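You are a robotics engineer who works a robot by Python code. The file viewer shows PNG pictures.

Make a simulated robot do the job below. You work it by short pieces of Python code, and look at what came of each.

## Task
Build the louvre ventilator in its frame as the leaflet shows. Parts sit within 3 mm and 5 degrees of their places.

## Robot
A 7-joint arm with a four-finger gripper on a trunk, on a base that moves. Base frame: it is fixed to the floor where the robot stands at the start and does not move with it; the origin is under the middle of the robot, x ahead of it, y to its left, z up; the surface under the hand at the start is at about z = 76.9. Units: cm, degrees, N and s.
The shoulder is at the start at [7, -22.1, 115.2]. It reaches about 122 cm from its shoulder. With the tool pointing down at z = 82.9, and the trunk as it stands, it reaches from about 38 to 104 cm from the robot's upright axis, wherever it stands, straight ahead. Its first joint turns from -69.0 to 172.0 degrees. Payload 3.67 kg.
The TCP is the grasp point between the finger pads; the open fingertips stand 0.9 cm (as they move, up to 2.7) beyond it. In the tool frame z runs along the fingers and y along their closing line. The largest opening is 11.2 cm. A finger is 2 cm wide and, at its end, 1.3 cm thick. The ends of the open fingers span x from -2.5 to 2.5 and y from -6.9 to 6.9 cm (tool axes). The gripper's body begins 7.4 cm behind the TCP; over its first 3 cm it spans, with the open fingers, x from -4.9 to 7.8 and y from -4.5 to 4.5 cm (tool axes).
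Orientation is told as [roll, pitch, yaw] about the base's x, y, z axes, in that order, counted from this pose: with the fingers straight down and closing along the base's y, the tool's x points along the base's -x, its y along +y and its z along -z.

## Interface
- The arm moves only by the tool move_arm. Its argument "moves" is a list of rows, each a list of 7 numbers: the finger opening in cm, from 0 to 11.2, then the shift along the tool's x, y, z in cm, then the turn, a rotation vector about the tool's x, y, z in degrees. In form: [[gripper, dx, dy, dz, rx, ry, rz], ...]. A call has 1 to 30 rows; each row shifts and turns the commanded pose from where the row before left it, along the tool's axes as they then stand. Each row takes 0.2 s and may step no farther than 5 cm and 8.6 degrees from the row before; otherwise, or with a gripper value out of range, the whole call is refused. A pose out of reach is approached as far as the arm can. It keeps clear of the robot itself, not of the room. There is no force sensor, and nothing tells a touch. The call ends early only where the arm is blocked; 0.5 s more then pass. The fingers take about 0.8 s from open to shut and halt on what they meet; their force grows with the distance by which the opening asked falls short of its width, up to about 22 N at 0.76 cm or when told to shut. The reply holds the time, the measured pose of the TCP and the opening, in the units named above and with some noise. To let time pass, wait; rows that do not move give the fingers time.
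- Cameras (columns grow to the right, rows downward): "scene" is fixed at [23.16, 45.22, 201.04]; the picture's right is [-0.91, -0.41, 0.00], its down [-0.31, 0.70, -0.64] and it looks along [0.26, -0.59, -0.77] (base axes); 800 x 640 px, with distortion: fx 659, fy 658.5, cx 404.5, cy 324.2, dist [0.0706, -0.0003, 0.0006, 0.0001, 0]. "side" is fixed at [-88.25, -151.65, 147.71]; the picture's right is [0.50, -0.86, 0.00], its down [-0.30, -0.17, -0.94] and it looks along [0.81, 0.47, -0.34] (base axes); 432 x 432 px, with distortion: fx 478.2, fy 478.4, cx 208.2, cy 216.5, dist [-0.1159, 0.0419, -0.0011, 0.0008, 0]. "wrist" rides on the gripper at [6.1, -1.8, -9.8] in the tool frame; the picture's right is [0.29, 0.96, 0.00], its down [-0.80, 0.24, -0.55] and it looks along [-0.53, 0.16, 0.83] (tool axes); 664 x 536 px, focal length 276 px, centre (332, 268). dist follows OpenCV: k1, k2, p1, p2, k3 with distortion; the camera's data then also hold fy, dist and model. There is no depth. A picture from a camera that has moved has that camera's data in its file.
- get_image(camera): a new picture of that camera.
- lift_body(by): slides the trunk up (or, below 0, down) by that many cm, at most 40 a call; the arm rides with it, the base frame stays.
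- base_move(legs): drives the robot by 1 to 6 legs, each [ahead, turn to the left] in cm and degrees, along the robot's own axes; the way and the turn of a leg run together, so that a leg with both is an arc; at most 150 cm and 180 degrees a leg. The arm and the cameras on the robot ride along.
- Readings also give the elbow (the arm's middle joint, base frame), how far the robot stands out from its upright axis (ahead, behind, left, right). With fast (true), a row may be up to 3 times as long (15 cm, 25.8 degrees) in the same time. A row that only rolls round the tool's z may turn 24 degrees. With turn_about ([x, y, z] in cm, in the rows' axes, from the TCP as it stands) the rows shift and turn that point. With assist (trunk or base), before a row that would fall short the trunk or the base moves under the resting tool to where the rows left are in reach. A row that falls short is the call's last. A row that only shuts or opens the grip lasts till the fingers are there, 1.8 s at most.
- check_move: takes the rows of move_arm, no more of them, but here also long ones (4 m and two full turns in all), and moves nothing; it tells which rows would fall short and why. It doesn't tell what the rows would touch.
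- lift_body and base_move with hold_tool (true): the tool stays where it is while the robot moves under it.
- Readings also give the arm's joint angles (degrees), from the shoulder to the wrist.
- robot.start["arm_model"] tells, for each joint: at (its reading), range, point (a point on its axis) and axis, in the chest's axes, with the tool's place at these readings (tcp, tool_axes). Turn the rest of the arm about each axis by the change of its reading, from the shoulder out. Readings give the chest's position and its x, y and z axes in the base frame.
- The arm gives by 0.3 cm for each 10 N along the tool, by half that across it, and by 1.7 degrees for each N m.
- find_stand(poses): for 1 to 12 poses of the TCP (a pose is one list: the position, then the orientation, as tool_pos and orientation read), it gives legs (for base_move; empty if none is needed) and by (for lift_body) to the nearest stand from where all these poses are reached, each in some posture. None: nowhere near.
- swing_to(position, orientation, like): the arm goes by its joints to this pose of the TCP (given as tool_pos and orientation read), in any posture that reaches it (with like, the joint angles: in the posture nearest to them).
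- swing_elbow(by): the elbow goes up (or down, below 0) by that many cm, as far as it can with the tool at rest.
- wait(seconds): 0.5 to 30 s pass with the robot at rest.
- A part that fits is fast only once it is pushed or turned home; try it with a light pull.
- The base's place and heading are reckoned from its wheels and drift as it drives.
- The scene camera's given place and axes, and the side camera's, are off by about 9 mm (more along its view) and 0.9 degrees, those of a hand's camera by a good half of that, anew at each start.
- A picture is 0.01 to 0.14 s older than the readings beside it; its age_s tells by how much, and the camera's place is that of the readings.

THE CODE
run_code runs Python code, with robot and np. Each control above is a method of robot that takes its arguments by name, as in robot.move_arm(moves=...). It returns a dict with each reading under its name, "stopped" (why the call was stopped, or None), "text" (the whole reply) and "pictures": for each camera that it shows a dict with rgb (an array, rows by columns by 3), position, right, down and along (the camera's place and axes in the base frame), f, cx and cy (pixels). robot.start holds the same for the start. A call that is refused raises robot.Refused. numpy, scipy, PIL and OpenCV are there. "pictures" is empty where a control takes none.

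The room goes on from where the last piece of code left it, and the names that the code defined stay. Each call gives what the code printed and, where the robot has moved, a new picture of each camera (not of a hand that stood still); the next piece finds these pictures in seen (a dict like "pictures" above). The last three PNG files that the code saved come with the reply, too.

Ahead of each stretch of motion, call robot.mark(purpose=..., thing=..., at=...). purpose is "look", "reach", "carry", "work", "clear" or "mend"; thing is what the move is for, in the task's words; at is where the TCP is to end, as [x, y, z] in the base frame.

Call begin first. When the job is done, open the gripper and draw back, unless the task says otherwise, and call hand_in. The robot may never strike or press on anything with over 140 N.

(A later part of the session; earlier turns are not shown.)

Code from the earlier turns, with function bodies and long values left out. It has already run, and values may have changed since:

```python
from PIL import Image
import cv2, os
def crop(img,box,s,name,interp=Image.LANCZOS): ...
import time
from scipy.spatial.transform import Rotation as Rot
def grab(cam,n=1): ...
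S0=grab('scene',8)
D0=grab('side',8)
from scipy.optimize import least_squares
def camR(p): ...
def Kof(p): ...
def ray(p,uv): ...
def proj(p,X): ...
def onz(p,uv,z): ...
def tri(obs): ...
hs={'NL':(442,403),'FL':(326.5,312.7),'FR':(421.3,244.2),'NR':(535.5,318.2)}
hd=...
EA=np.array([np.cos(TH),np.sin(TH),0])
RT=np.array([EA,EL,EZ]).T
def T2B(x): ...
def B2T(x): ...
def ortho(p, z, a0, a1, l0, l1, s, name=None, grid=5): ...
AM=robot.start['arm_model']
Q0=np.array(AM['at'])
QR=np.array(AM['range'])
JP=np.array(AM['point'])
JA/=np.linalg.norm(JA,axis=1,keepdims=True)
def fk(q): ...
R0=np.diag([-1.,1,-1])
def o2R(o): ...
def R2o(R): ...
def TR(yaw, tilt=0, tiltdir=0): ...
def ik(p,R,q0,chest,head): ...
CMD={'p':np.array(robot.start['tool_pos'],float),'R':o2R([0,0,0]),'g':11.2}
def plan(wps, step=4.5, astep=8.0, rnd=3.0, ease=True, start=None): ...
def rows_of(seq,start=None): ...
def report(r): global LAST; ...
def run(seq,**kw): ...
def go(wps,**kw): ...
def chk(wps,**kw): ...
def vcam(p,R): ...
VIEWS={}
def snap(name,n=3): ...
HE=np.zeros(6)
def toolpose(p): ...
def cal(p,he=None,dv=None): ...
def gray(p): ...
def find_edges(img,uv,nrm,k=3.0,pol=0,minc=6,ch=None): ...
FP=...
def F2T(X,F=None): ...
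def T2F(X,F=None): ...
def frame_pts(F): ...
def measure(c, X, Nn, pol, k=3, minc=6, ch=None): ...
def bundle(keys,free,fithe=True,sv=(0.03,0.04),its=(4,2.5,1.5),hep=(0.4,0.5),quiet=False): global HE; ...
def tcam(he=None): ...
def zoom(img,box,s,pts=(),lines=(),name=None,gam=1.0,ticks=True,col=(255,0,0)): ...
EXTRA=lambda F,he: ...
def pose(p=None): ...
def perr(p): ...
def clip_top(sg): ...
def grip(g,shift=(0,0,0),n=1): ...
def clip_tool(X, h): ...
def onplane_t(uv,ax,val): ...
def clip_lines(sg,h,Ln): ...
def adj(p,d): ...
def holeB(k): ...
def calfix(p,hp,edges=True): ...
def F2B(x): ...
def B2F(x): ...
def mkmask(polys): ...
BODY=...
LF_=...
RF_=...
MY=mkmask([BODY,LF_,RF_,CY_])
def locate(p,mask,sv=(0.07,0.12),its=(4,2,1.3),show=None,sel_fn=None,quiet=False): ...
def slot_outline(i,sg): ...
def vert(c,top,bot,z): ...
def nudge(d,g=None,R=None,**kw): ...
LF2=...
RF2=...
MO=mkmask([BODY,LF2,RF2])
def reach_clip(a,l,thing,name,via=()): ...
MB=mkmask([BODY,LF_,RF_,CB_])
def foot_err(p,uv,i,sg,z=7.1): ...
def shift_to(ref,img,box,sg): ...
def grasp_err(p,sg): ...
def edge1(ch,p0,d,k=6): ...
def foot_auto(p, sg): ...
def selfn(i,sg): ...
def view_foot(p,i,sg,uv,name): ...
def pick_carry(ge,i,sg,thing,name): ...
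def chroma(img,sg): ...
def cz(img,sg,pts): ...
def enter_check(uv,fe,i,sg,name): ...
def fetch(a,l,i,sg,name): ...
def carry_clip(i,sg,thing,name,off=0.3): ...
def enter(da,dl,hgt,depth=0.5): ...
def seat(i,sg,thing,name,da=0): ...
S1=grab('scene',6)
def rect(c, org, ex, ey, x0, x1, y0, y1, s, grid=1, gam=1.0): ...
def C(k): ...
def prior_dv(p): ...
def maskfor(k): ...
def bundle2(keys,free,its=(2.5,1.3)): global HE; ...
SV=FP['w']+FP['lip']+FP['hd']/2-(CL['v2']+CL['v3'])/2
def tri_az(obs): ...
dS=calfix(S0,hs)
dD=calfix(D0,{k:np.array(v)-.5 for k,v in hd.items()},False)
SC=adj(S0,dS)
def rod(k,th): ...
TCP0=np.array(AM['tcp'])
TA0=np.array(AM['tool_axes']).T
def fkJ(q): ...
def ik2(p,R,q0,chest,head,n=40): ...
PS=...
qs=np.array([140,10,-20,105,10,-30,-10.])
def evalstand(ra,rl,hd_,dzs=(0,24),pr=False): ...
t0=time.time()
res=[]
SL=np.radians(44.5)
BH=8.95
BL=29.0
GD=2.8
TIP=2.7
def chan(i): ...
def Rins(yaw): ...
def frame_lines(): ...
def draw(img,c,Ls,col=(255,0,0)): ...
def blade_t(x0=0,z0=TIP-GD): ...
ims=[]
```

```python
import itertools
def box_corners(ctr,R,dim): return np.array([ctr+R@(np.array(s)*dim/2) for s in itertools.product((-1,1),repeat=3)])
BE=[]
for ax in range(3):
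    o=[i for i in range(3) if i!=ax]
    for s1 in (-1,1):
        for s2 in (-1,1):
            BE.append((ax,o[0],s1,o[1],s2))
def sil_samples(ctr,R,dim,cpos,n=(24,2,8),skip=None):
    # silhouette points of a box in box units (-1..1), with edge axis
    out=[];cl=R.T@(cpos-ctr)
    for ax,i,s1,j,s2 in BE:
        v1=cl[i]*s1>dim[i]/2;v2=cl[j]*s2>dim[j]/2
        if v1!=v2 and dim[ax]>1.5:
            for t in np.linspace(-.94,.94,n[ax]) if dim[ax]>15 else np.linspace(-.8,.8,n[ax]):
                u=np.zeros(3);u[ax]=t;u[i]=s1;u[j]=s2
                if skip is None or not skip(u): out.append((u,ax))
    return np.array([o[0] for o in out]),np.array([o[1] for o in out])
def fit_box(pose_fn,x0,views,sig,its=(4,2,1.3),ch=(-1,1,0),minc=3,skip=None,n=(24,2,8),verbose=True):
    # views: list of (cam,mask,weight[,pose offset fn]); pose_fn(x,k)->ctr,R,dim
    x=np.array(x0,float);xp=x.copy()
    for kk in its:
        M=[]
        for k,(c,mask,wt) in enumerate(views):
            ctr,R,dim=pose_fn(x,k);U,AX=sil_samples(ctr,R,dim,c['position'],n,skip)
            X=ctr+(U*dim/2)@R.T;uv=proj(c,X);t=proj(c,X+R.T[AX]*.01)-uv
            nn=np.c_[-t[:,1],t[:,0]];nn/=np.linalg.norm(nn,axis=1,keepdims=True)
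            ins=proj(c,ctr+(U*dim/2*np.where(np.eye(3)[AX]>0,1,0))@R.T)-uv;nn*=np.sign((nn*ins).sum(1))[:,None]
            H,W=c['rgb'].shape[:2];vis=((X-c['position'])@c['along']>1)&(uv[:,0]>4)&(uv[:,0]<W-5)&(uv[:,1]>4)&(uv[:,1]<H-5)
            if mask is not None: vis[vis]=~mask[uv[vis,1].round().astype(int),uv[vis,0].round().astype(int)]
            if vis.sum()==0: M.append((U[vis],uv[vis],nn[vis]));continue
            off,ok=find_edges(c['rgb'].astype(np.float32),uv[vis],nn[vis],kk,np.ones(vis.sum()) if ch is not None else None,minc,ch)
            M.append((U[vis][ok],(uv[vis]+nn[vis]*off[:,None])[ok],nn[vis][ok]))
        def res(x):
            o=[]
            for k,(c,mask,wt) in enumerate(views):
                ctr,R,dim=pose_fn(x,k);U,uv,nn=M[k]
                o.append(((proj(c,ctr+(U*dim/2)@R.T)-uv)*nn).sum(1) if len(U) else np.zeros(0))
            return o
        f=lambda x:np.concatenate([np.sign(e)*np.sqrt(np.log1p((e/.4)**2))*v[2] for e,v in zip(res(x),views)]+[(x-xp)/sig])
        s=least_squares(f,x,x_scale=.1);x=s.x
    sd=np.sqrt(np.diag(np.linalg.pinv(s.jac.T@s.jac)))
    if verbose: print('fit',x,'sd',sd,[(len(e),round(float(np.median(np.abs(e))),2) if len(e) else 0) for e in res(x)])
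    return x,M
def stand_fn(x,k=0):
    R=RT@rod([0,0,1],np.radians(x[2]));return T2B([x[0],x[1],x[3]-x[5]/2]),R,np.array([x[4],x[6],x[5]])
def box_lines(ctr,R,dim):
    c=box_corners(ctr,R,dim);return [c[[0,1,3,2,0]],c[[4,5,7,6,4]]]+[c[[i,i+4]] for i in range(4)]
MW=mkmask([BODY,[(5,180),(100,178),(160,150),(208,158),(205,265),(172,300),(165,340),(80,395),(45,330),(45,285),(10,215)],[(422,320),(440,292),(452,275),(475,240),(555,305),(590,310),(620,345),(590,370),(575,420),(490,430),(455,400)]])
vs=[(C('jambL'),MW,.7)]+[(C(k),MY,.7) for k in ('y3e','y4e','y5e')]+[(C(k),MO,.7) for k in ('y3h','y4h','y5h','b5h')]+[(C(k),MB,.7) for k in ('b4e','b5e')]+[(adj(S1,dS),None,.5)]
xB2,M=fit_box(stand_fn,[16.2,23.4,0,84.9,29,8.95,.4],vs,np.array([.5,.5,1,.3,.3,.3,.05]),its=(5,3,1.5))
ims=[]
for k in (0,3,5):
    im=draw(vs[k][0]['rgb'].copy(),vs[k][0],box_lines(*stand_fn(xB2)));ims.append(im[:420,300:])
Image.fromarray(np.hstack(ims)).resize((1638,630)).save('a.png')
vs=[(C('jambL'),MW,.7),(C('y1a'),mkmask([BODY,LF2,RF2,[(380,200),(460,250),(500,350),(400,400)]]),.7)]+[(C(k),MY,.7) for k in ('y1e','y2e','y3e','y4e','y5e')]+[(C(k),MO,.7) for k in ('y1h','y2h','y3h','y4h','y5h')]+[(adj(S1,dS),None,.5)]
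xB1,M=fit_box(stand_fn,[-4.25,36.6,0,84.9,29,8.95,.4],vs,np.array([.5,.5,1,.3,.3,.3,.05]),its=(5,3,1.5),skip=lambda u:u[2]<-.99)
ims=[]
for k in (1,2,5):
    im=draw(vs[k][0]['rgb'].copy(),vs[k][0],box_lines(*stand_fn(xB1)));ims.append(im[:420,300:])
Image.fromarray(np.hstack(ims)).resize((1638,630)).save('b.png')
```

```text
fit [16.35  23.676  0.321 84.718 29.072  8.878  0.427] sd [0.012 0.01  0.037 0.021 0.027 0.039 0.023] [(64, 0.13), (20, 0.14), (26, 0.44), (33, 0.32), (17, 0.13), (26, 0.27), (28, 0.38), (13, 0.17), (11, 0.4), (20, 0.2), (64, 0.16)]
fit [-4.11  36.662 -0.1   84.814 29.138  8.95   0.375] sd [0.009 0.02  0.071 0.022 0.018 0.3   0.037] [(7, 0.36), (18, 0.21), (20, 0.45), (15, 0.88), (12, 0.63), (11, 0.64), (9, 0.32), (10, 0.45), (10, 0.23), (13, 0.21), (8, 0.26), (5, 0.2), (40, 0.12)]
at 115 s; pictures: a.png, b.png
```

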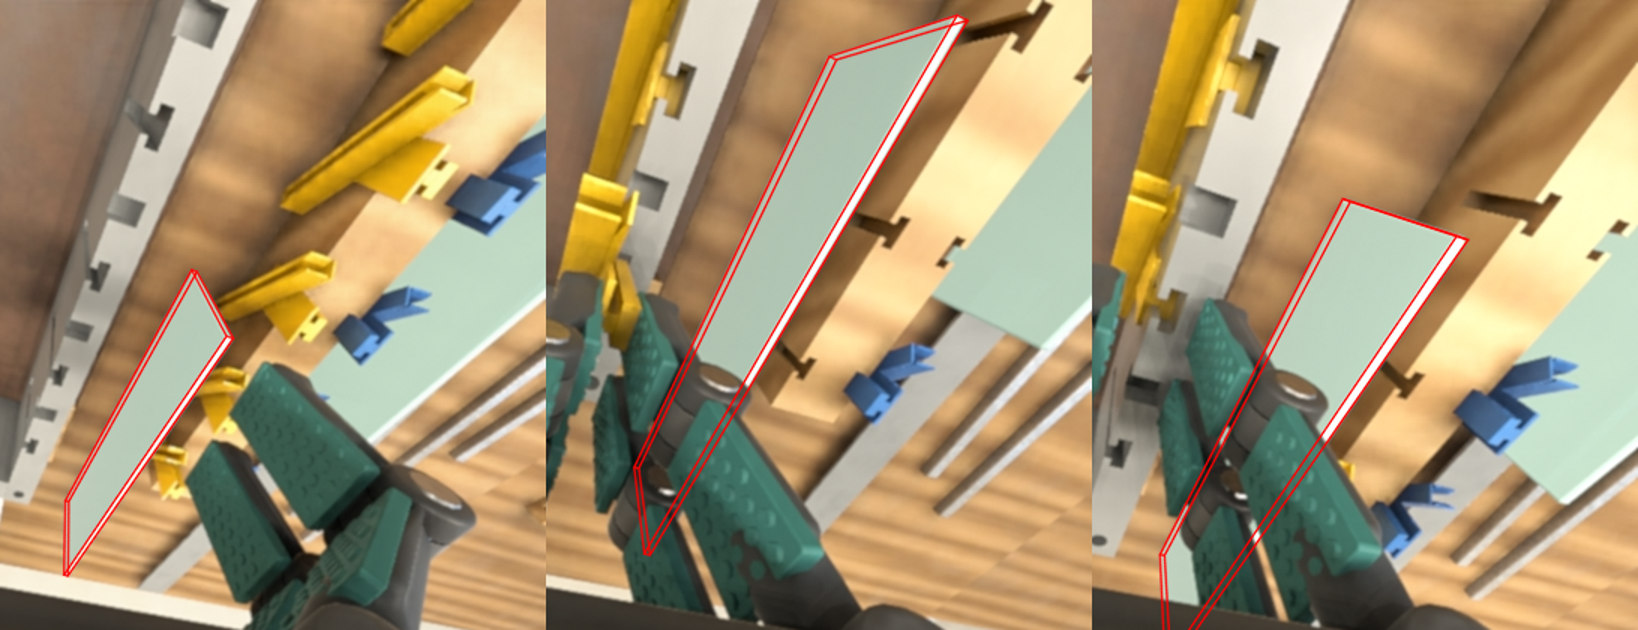

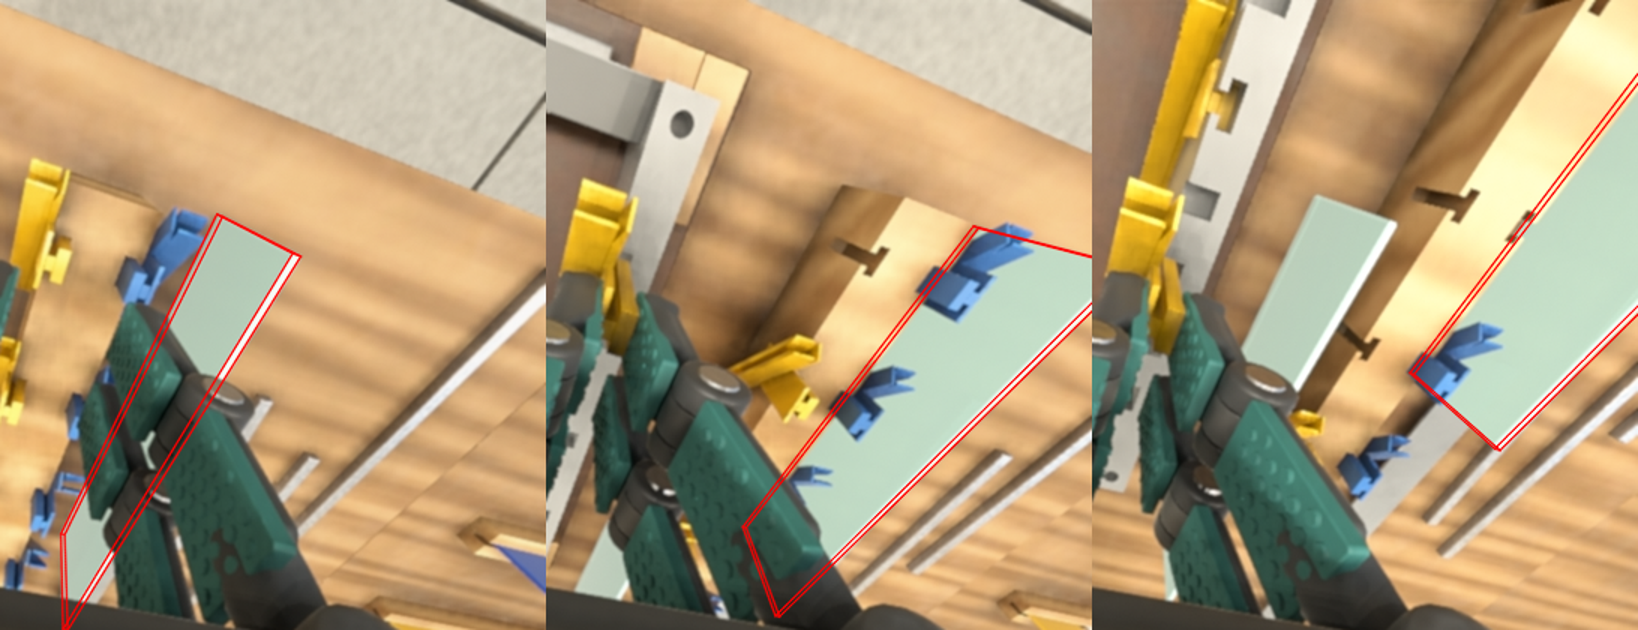

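```python
BL=29.08;BH=8.88;ZT=84.76
tgt=T2B([xB2[0],xB2[1],ZT-GD+TIP]);Rg=TR(xB2[2])
robot.mark(purpose='reach',thing='glass blade',at=tgt.tolist())
up=CMD['p'].copy();up[2]=91.5
s1=plan([(up,CMD['R'],2.5,1.5),(tgt+[0,0,7],Rg,3.6,2.5),(tgt+[0,0,2.4],Rg,3.6)],step=4.3)+[(tgt+[0,0,z],Rg,3.6) for z in (1.1,.35,0)]
r=run(s1)
p=snap('B2g',4);p['dv']=prior_dv(p);c=cal(p,HE,p['dv'])
im=draw(p['rgb'].copy(),c,box_lines(*stand_fn(xB2)))
Image.fromarray(np.hstack([zoom(im,(240,0,440,400),3.3),zoom(p['rgb'],(260,280,360,400),11)])).save('a.png')
```

```text
t 118.8 T [16.228 23.775 84.85 ] err [-0.122  0.099  0.19 ] rot [-0.201  0.299 -0.32 ] g 3.59 q [126, 0, -10, 89, 13, -38, 4] chest 115.25
at 119 s; pictures: scene, wrist, side, a.png
```

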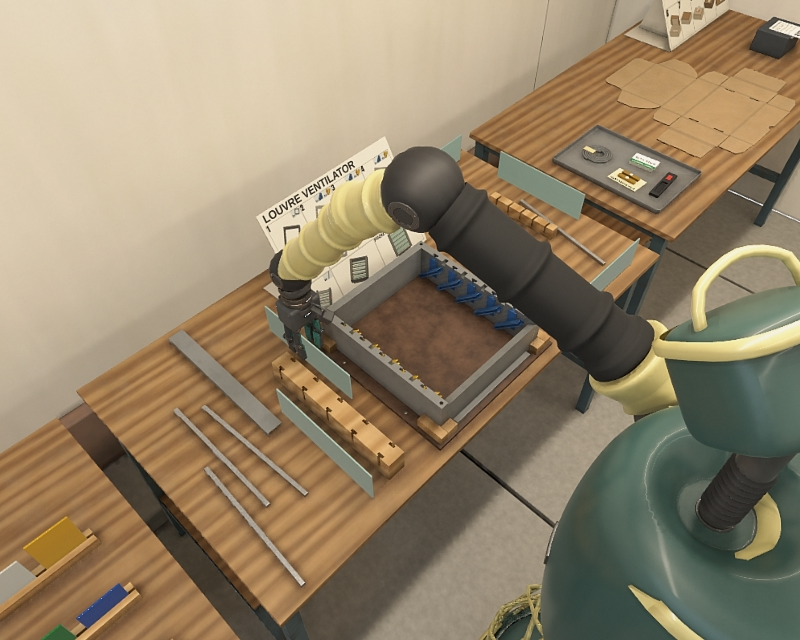

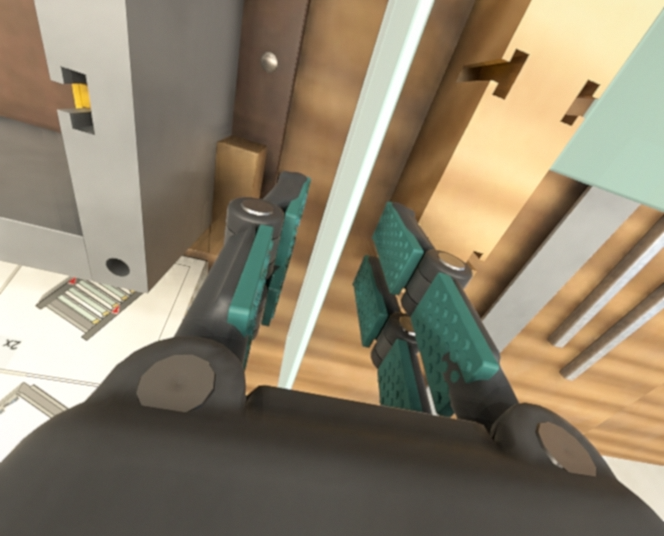

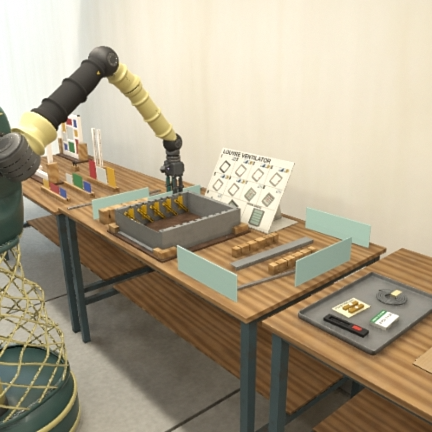

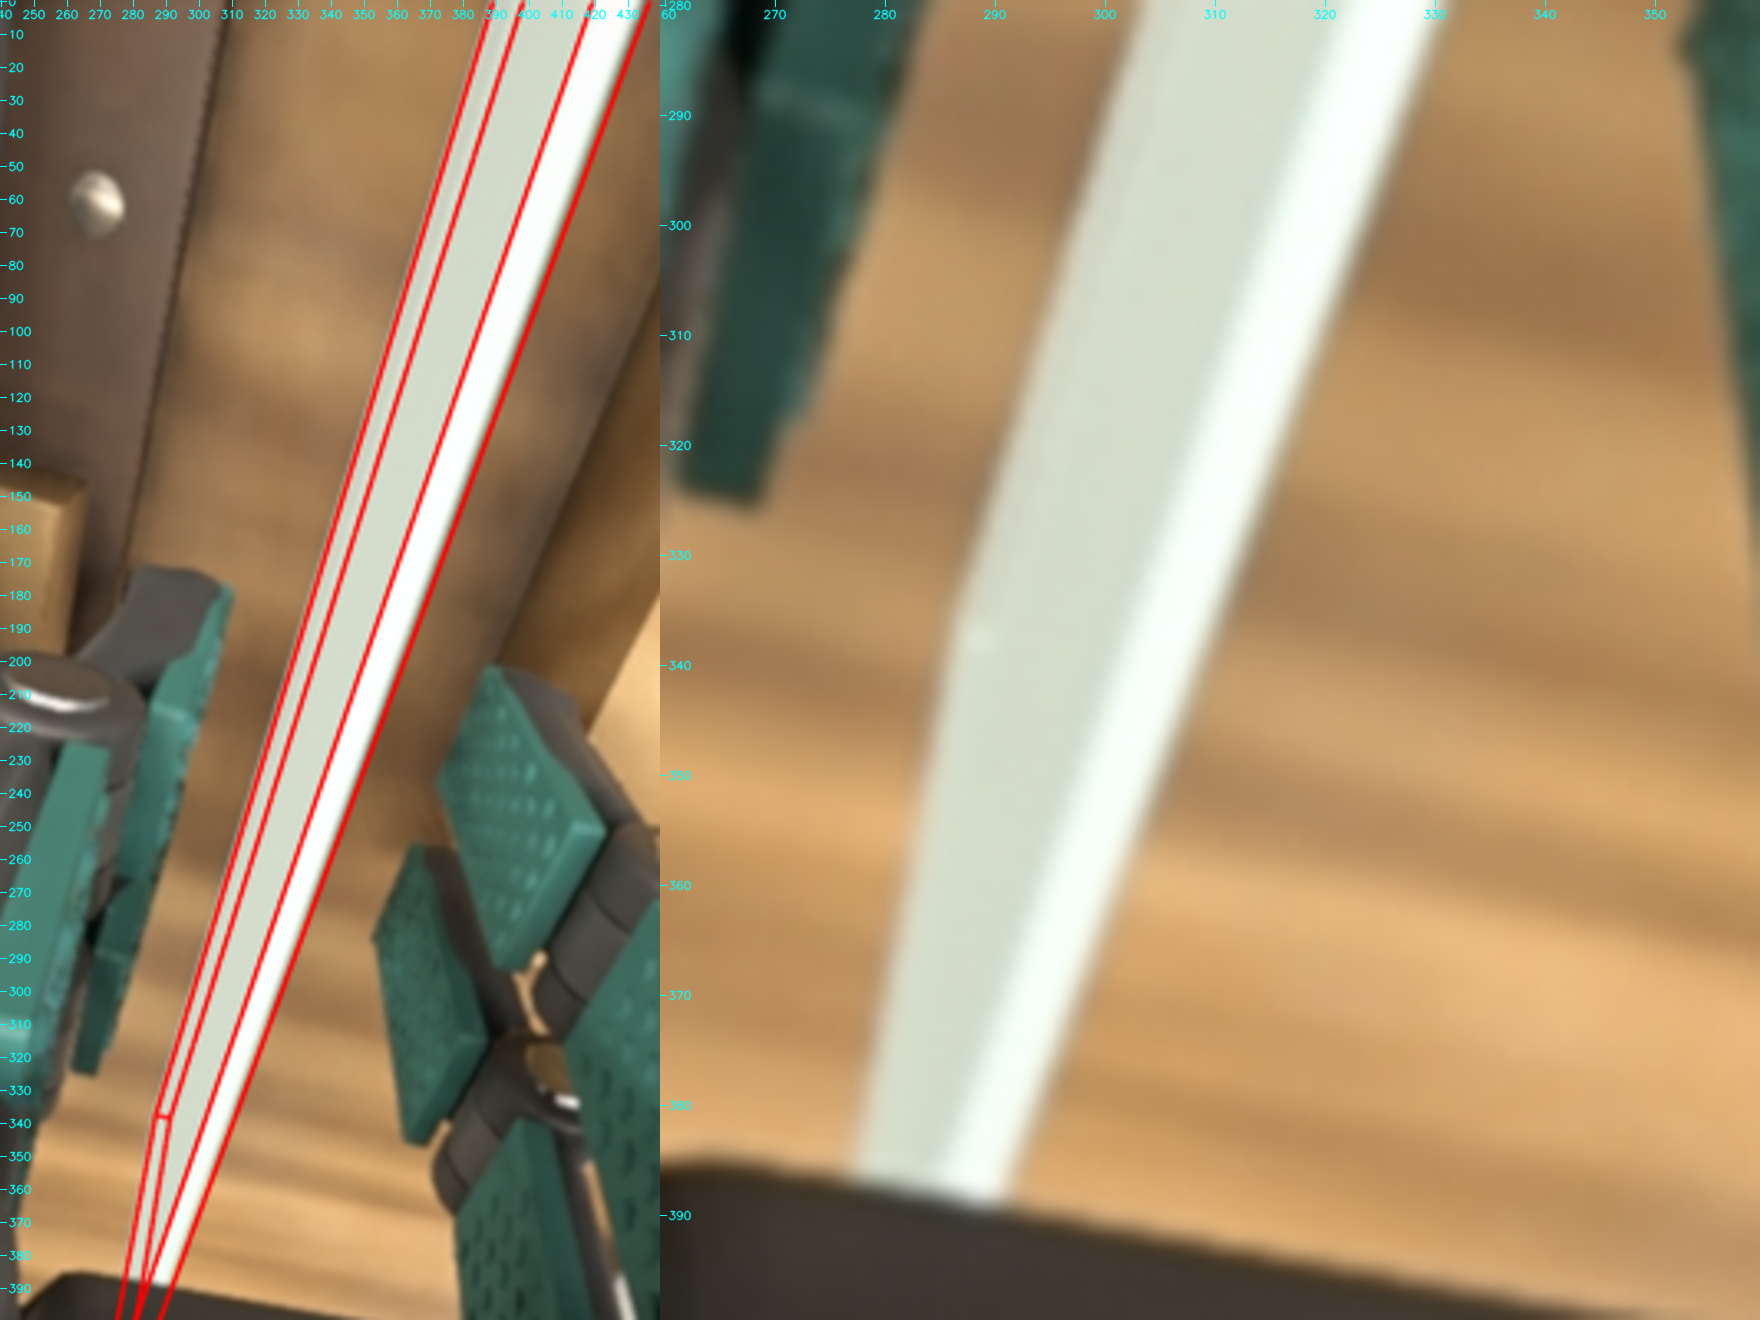

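```python
LF3=[(170,338),(228,222),(230,203),(262,195),(280,170),(310,178),(303,225),(290,275),(270,327),(258,330),(248,392),(235,400)]
RF3=[(386,200),(415,212),(436,250),(468,262),(475,285),(500,350),(500,378),(525,402),(490,425),(378,402),(380,365),(363,347),(352,285),(364,255),(375,255),(372,235)]
MO3=mkmask([BODY,LF3,RF3])
t,R=locate(p,MO3,sel_fn=lambda X:X[:,1]>0)
ctr,Rb,dim=stand_fn(xB2)
print('blade top centre in tool',R.T@(ctr+Rb@[0,0,dim[2]/2]-t),'rot',Rot.from_matrix(R@(Rb@R0).T).as_rotvec(degrees=True)@RT)
e=(t-(ctr))@RT
p0=CMD['p'].copy();Rn=Rot.from_rotvec(RT@np.array([0.1,-0.2,0.15]),degrees=True).as_matrix()@CMD['R']
r=run([(p0+RT@np.array([-e[0],-e[1],0]),Rn,1.6),(p0+RT@np.array([-e[0],-e[1],0]),Rn,0.0)])
p=snap('B2c',4);MC=mkmask([BODY,[(195,338),(280,232),(282,215),(306,208),(322,183),(347,188),(345,240),(320,300),(290,350),(275,390),(240,400)],[(350,190),(380,200),(395,238),(422,245),(430,270),(480,345),(487,372),(522,402),(490,425),(335,400),(325,338),(322,275),(335,245)]])
t,R=locate(p,MC,sel_fn=lambda X:X[:,1]>0);c=cal(p,HE,p['dv'])
print('blade top centre in tool',R.T@(ctr+Rb@[0,0,dim[2]/2]-t),'rot',Rot.from_matrix(R@(Rb@R0).T).as_rotvec(degrees=True)@RT)
im=draw(p['rgb'].copy(),c,box_lines(*stand_fn(xB2)))
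Image.fromarray(np.hstack([zoom(im,(240,0,460,400),3.2),zoom(p['rgb'],(240,0,460,400),3.2)])).save('a.png')
```

```text
locate n 46 med 0.15 dv [-0.042  0.023  0.103 -0.117  0.064 -0.033] true-cmd [-0.06   0.036  0.201] [-0.306  0.31  -0.258]
blade top centre in tool [-0.06  -0.036  0.143] rot [-0.306  0.31  -0.258]
t 119.5 T [16.451 23.718 84.74 ] err [0.041 0.078 0.08 ] rot [0.201 0.102 0.03 ] g 0.4 q [126, 0, -10, 89, 13, -37, 3] chest 115.25 
locate n 46 med 0.19 dv [ 0.018  0.105 -0.029 -0.113  0.15   0.044] true-cmd [-0.026 -0.044  0.167] [0.018 0.174 0.036]
blade top centre in tool [0.034 0.08  0.11 ] rot [ 0.118 -0.026  0.186]
at 120 s; pictures: scene, wrist, side, a.png
```

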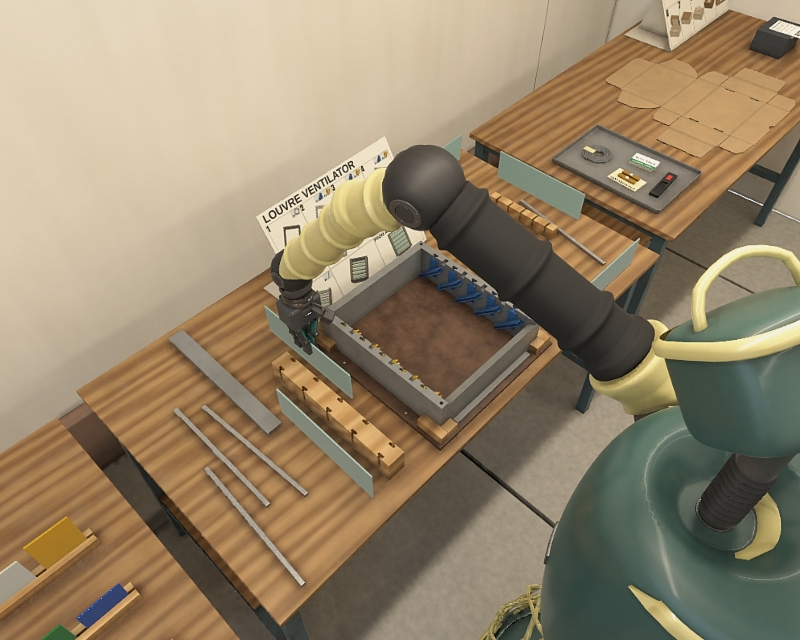

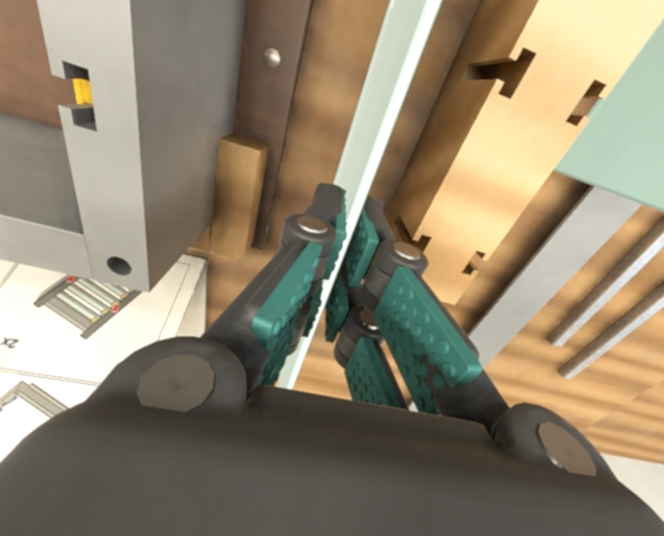

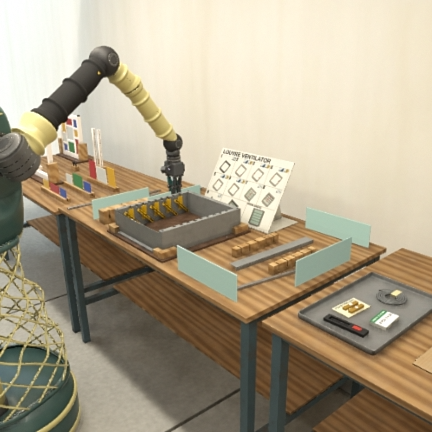

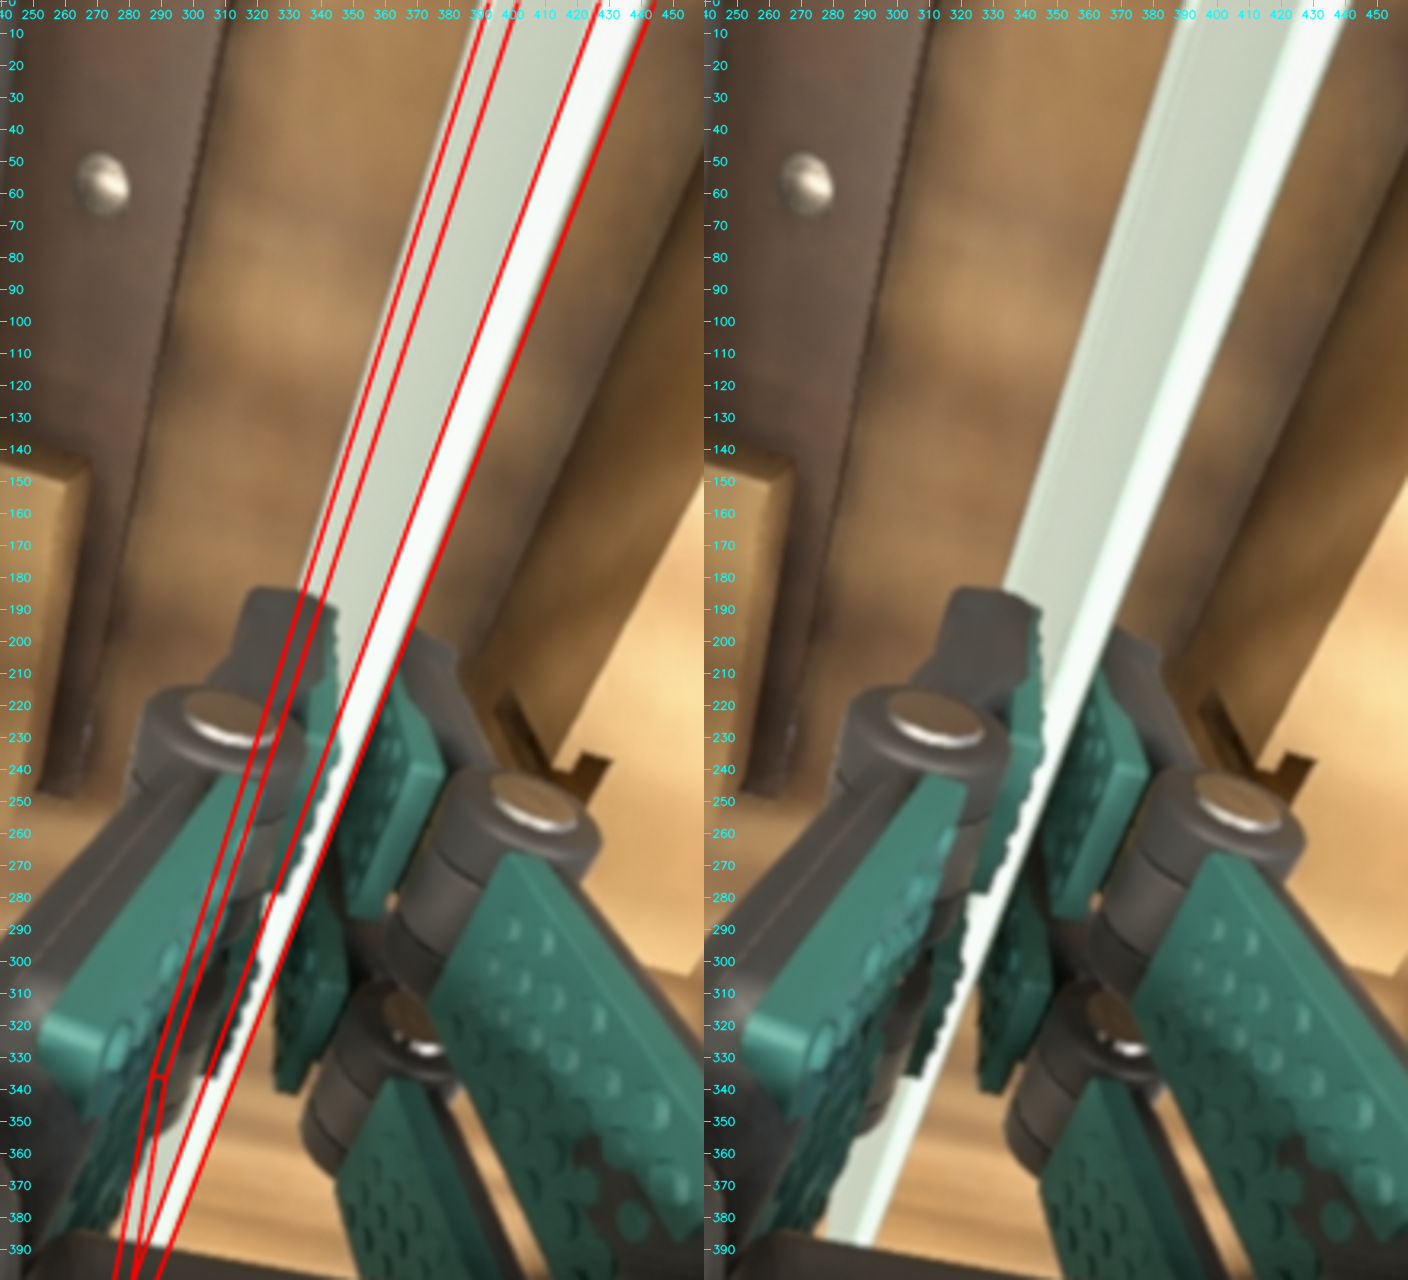

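```python
OBS={'frame':([-18.6,-17.4,76],[19.4,16.9,86]),'rack':([-18.5,27.2,76],[19,31.8,82]),'B1':([-18.7,36.4,76],[10.5,36.9,84.8]),
 'B3':([42,-60.4,76],[43.6,-31,84.8]),'B4':([0.3,-62.2,76],[29.8,-61.6,84.8]),'B5':([-19.8,-57.2,76],[-19.2,-27.8,84.8]),
 'comb1':([-1,-34,76],[24,-30,80]),'comb2':([-1,-53,76],[24,-49,80]),'table':([-26,-64,70],[47,66,75.9])}
def leaf_d(X):
    A=np.array([25.8,76.0]);B=np.array([41.2,102.3]);v=X[:,[0,2]]-A;t=np.clip(v@(B-A)/((B-A)@(B-A)),0,1)
    d=np.linalg.norm(v-t[:,None]*(B-A),axis=1);dl=np.clip(np.maximum(X[:,1]-16,-27.6-X[:,1]),0,None);return np.hypot(d,dl)
HANDP=np.array([(x,y,z) for x in(-2.5,2.5) for y in(-2,2) for z in (2.7,-1.5)]+[(x,y,z) for x in(-4.9,0,7.8) for y in(-4.5,4.5) for z in(-7.4,-11,-15)])
def clearance(seq,held=None,skip=(),first=0,last=None):
    out={}
    for j,(p_,R_,g) in list(enumerate(seq))[first:last]:
        pts=HANDP if held is None else np.vstack([HANDP,held]);X=B2T(p_+pts@R_.T)
        for k,(lo,hi) in OBS.items():
            if k in skip: continue
            d=np.linalg.norm(np.clip(np.maximum(lo-X,X-hi),0,None),axis=1).min()
            if d<out.get(k,(99,))[0]: out[k]=(round(float(d),1),j)
        d=leaf_d(X).min()
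        if d<out.get('leaf',(99,))[0]: out['leaf']=(round(float(d),1),j)
    return {k:v for k,v in out.items() if v[0]<6}
BLP=np.array([(x,0,z) for x in np.linspace(-14.55,14.55,21) for z in (0,4.5,9)])
ZB=8.99
def ins_pose(i,s,dl=0,dn=0,yaw=90):
    m,d=chan(i);n=np.array([np.sin(SL),0,np.cos(SL)])
    return F2B(m+d*(s-ZB)+n*dn+[0,dl,0]),Rins(yaw)
pp,Ri=ins_pose(2,-4.3);pv,_=ins_pose(2,-7.0,dn=.6)
p0=CMD['p'].copy()
s0=[(p0+[0,0,z],CMD['R'],0.) for z in (.6,2.2,5)]
s1=plan([(p0+[0,0,13.5]-EA*1.5,CMD['R'],0.,3),(pv,Ri,0.,1.5),(pp,Ri,0.)],step=4,start=dict(p=s0[-1][0],R=CMD['R'],g=0.))
seq=s0+s1;print(len(seq),clearance(seq,BLP,first=3))
print(robot.check_move(moves=rows_of(seq))['text'])
for p_,R_,g in seq: print(B2T(p_),np.round(B2T(p_+BLP@R_.T)[:,2].min(),1))
```

```text
19 {'frame': (0.1, 10), 'rack': (3.6, 3)}
every row is in reach
[16.41 23.64 85.26] 76.2
[16.41 23.64 86.86] 77.8
[16.41 23.64 89.66] 80.6
[16.041 23.64  91.75 ] 82.7
[15.364 23.63  95.549] 86.5
[13.951 22.172 97.827] 88.3
[12.66  20.293 97.764] 87.7
[11.397 18.415 97.542] 87.1
[10.134 16.537 97.32 ] 86.6
[ 8.871 14.658 97.098] 86.3
[ 7.608 12.78  96.876] 86.1
[ 6.345 10.902 96.653] 86.1
[ 5.083  9.023 96.431] 86.3
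[ 3.82   7.145 96.209] 86.6
[ 2.557  5.267 95.987] 87.1
[ 1.294  3.388 95.765] 87.6
[ 0.031  1.51  95.543] 88.3
[-0.617 -0.281 94.471] 88.1
[ 0.314 -0.301 93.007] 86.7
at 120 s; pictures: scene, wrist, side
```

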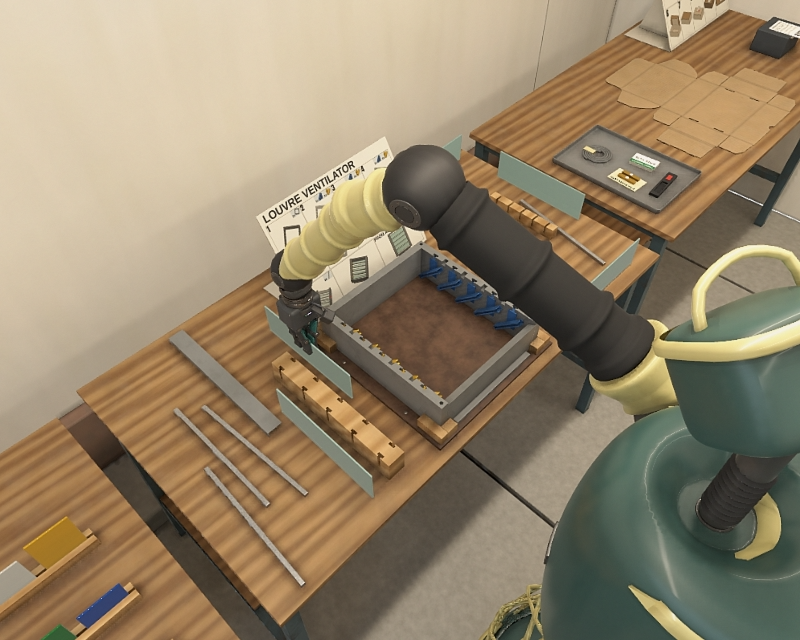

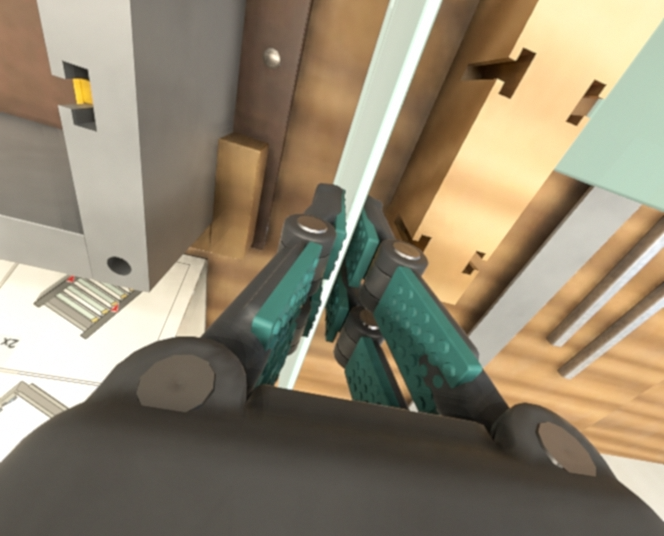

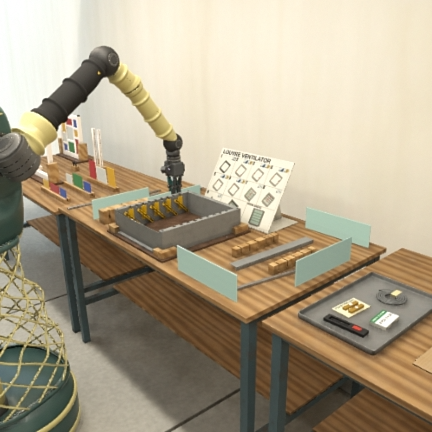

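```python
def RB(yaw,tilt): return TR(yaw,tilt,yaw-90)
s1=plan([(p0+[0,0,14]-EA*1.5,CMD['R'],0.,3),(T2B([9.5,14,99]),RB(30,10),0.,3),(T2B([3.5,6,98]),RB(62,26),0.,3),(pv,Ri,0.,1.5),(pp,Ri,0.)],step=4,start=dict(p=s0[-1][0],R=CMD['R'],g=0.))
seq=s0+s1;print(len(seq),clearance(seq,BLP,first=3),[np.round(B2T(p_+BLP@R_.T)[:,2].min(),1) for p_,R_,g in seq])
assert min(B2T(p_+BLP@R_.T)[:,2].min() for p_,R_,g in seq[5:-1])>87.3
robot.mark(purpose='carry',thing='glass blade',at=ins_pose(2,8.5)[0].tolist())
r=run(seq)
p=snap('B2p',4);S=grab('scene',6);D=grab('side',6)
def bl_pose(t,R,x0=0,zb=ZB): return t+R@[x0,0,zb-BH/2],R,np.array([BL,.4,BH])
p['dv']=prior_dv(p);c=cal(p,HE,p['dv']);t,R=toolpose(p);t=t+RT@p['dv'][:3];R=Rot.from_rotvec(RT@p['dv'][3:],degrees=True).as_matrix()@R
Ls=box_lines(*bl_pose(t,R))
cS=adj(S,dS);cD=adj(D,dD)
zoom(S['rgb'],(310,225,500,380),8,(),[proj(cS,l) for l in Ls],name='a.png')
zoom(D['rgb'],(130,150,250,235),12,(),[proj(cD,l) for l in Ls],name='b.png')
Image.fromarray(draw(draw(p['rgb'].copy(),c,Ls),c,frame_lines(),(0,0,255))).resize((1328,1072)).save('c.png')
```

```text
19 {'frame': (0.7, 18), 'rack': (3.6, 3)} [np.float64(76.2), np.float64(77.8), np.float64(80.6), np.float64(82.8), np.float64(86.7), np.float64(89.4), np.float64(89.6), np.float64(89.8), np.float64(89.9), np.float64(89.9), np.float64(89.7), np.float64(89.7), np.float64(89.7), np.float64(89.5), np.float64(89.3), np.float64(89.0), np.float64(88.9), np.float64(88.2), np.float64(86.7)]
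t 123.8 T [ 0.369 -0.514 93.2  ] err [ 0.055 -0.214  0.193] rot [ 0.099  0.2   -0.184] g 0.4 q [138, -3, -34, 138, -29, 46, -54] chest 115.21
at 124 s; pictures: scene, wrist, side, a.png, b.png, c.png
```

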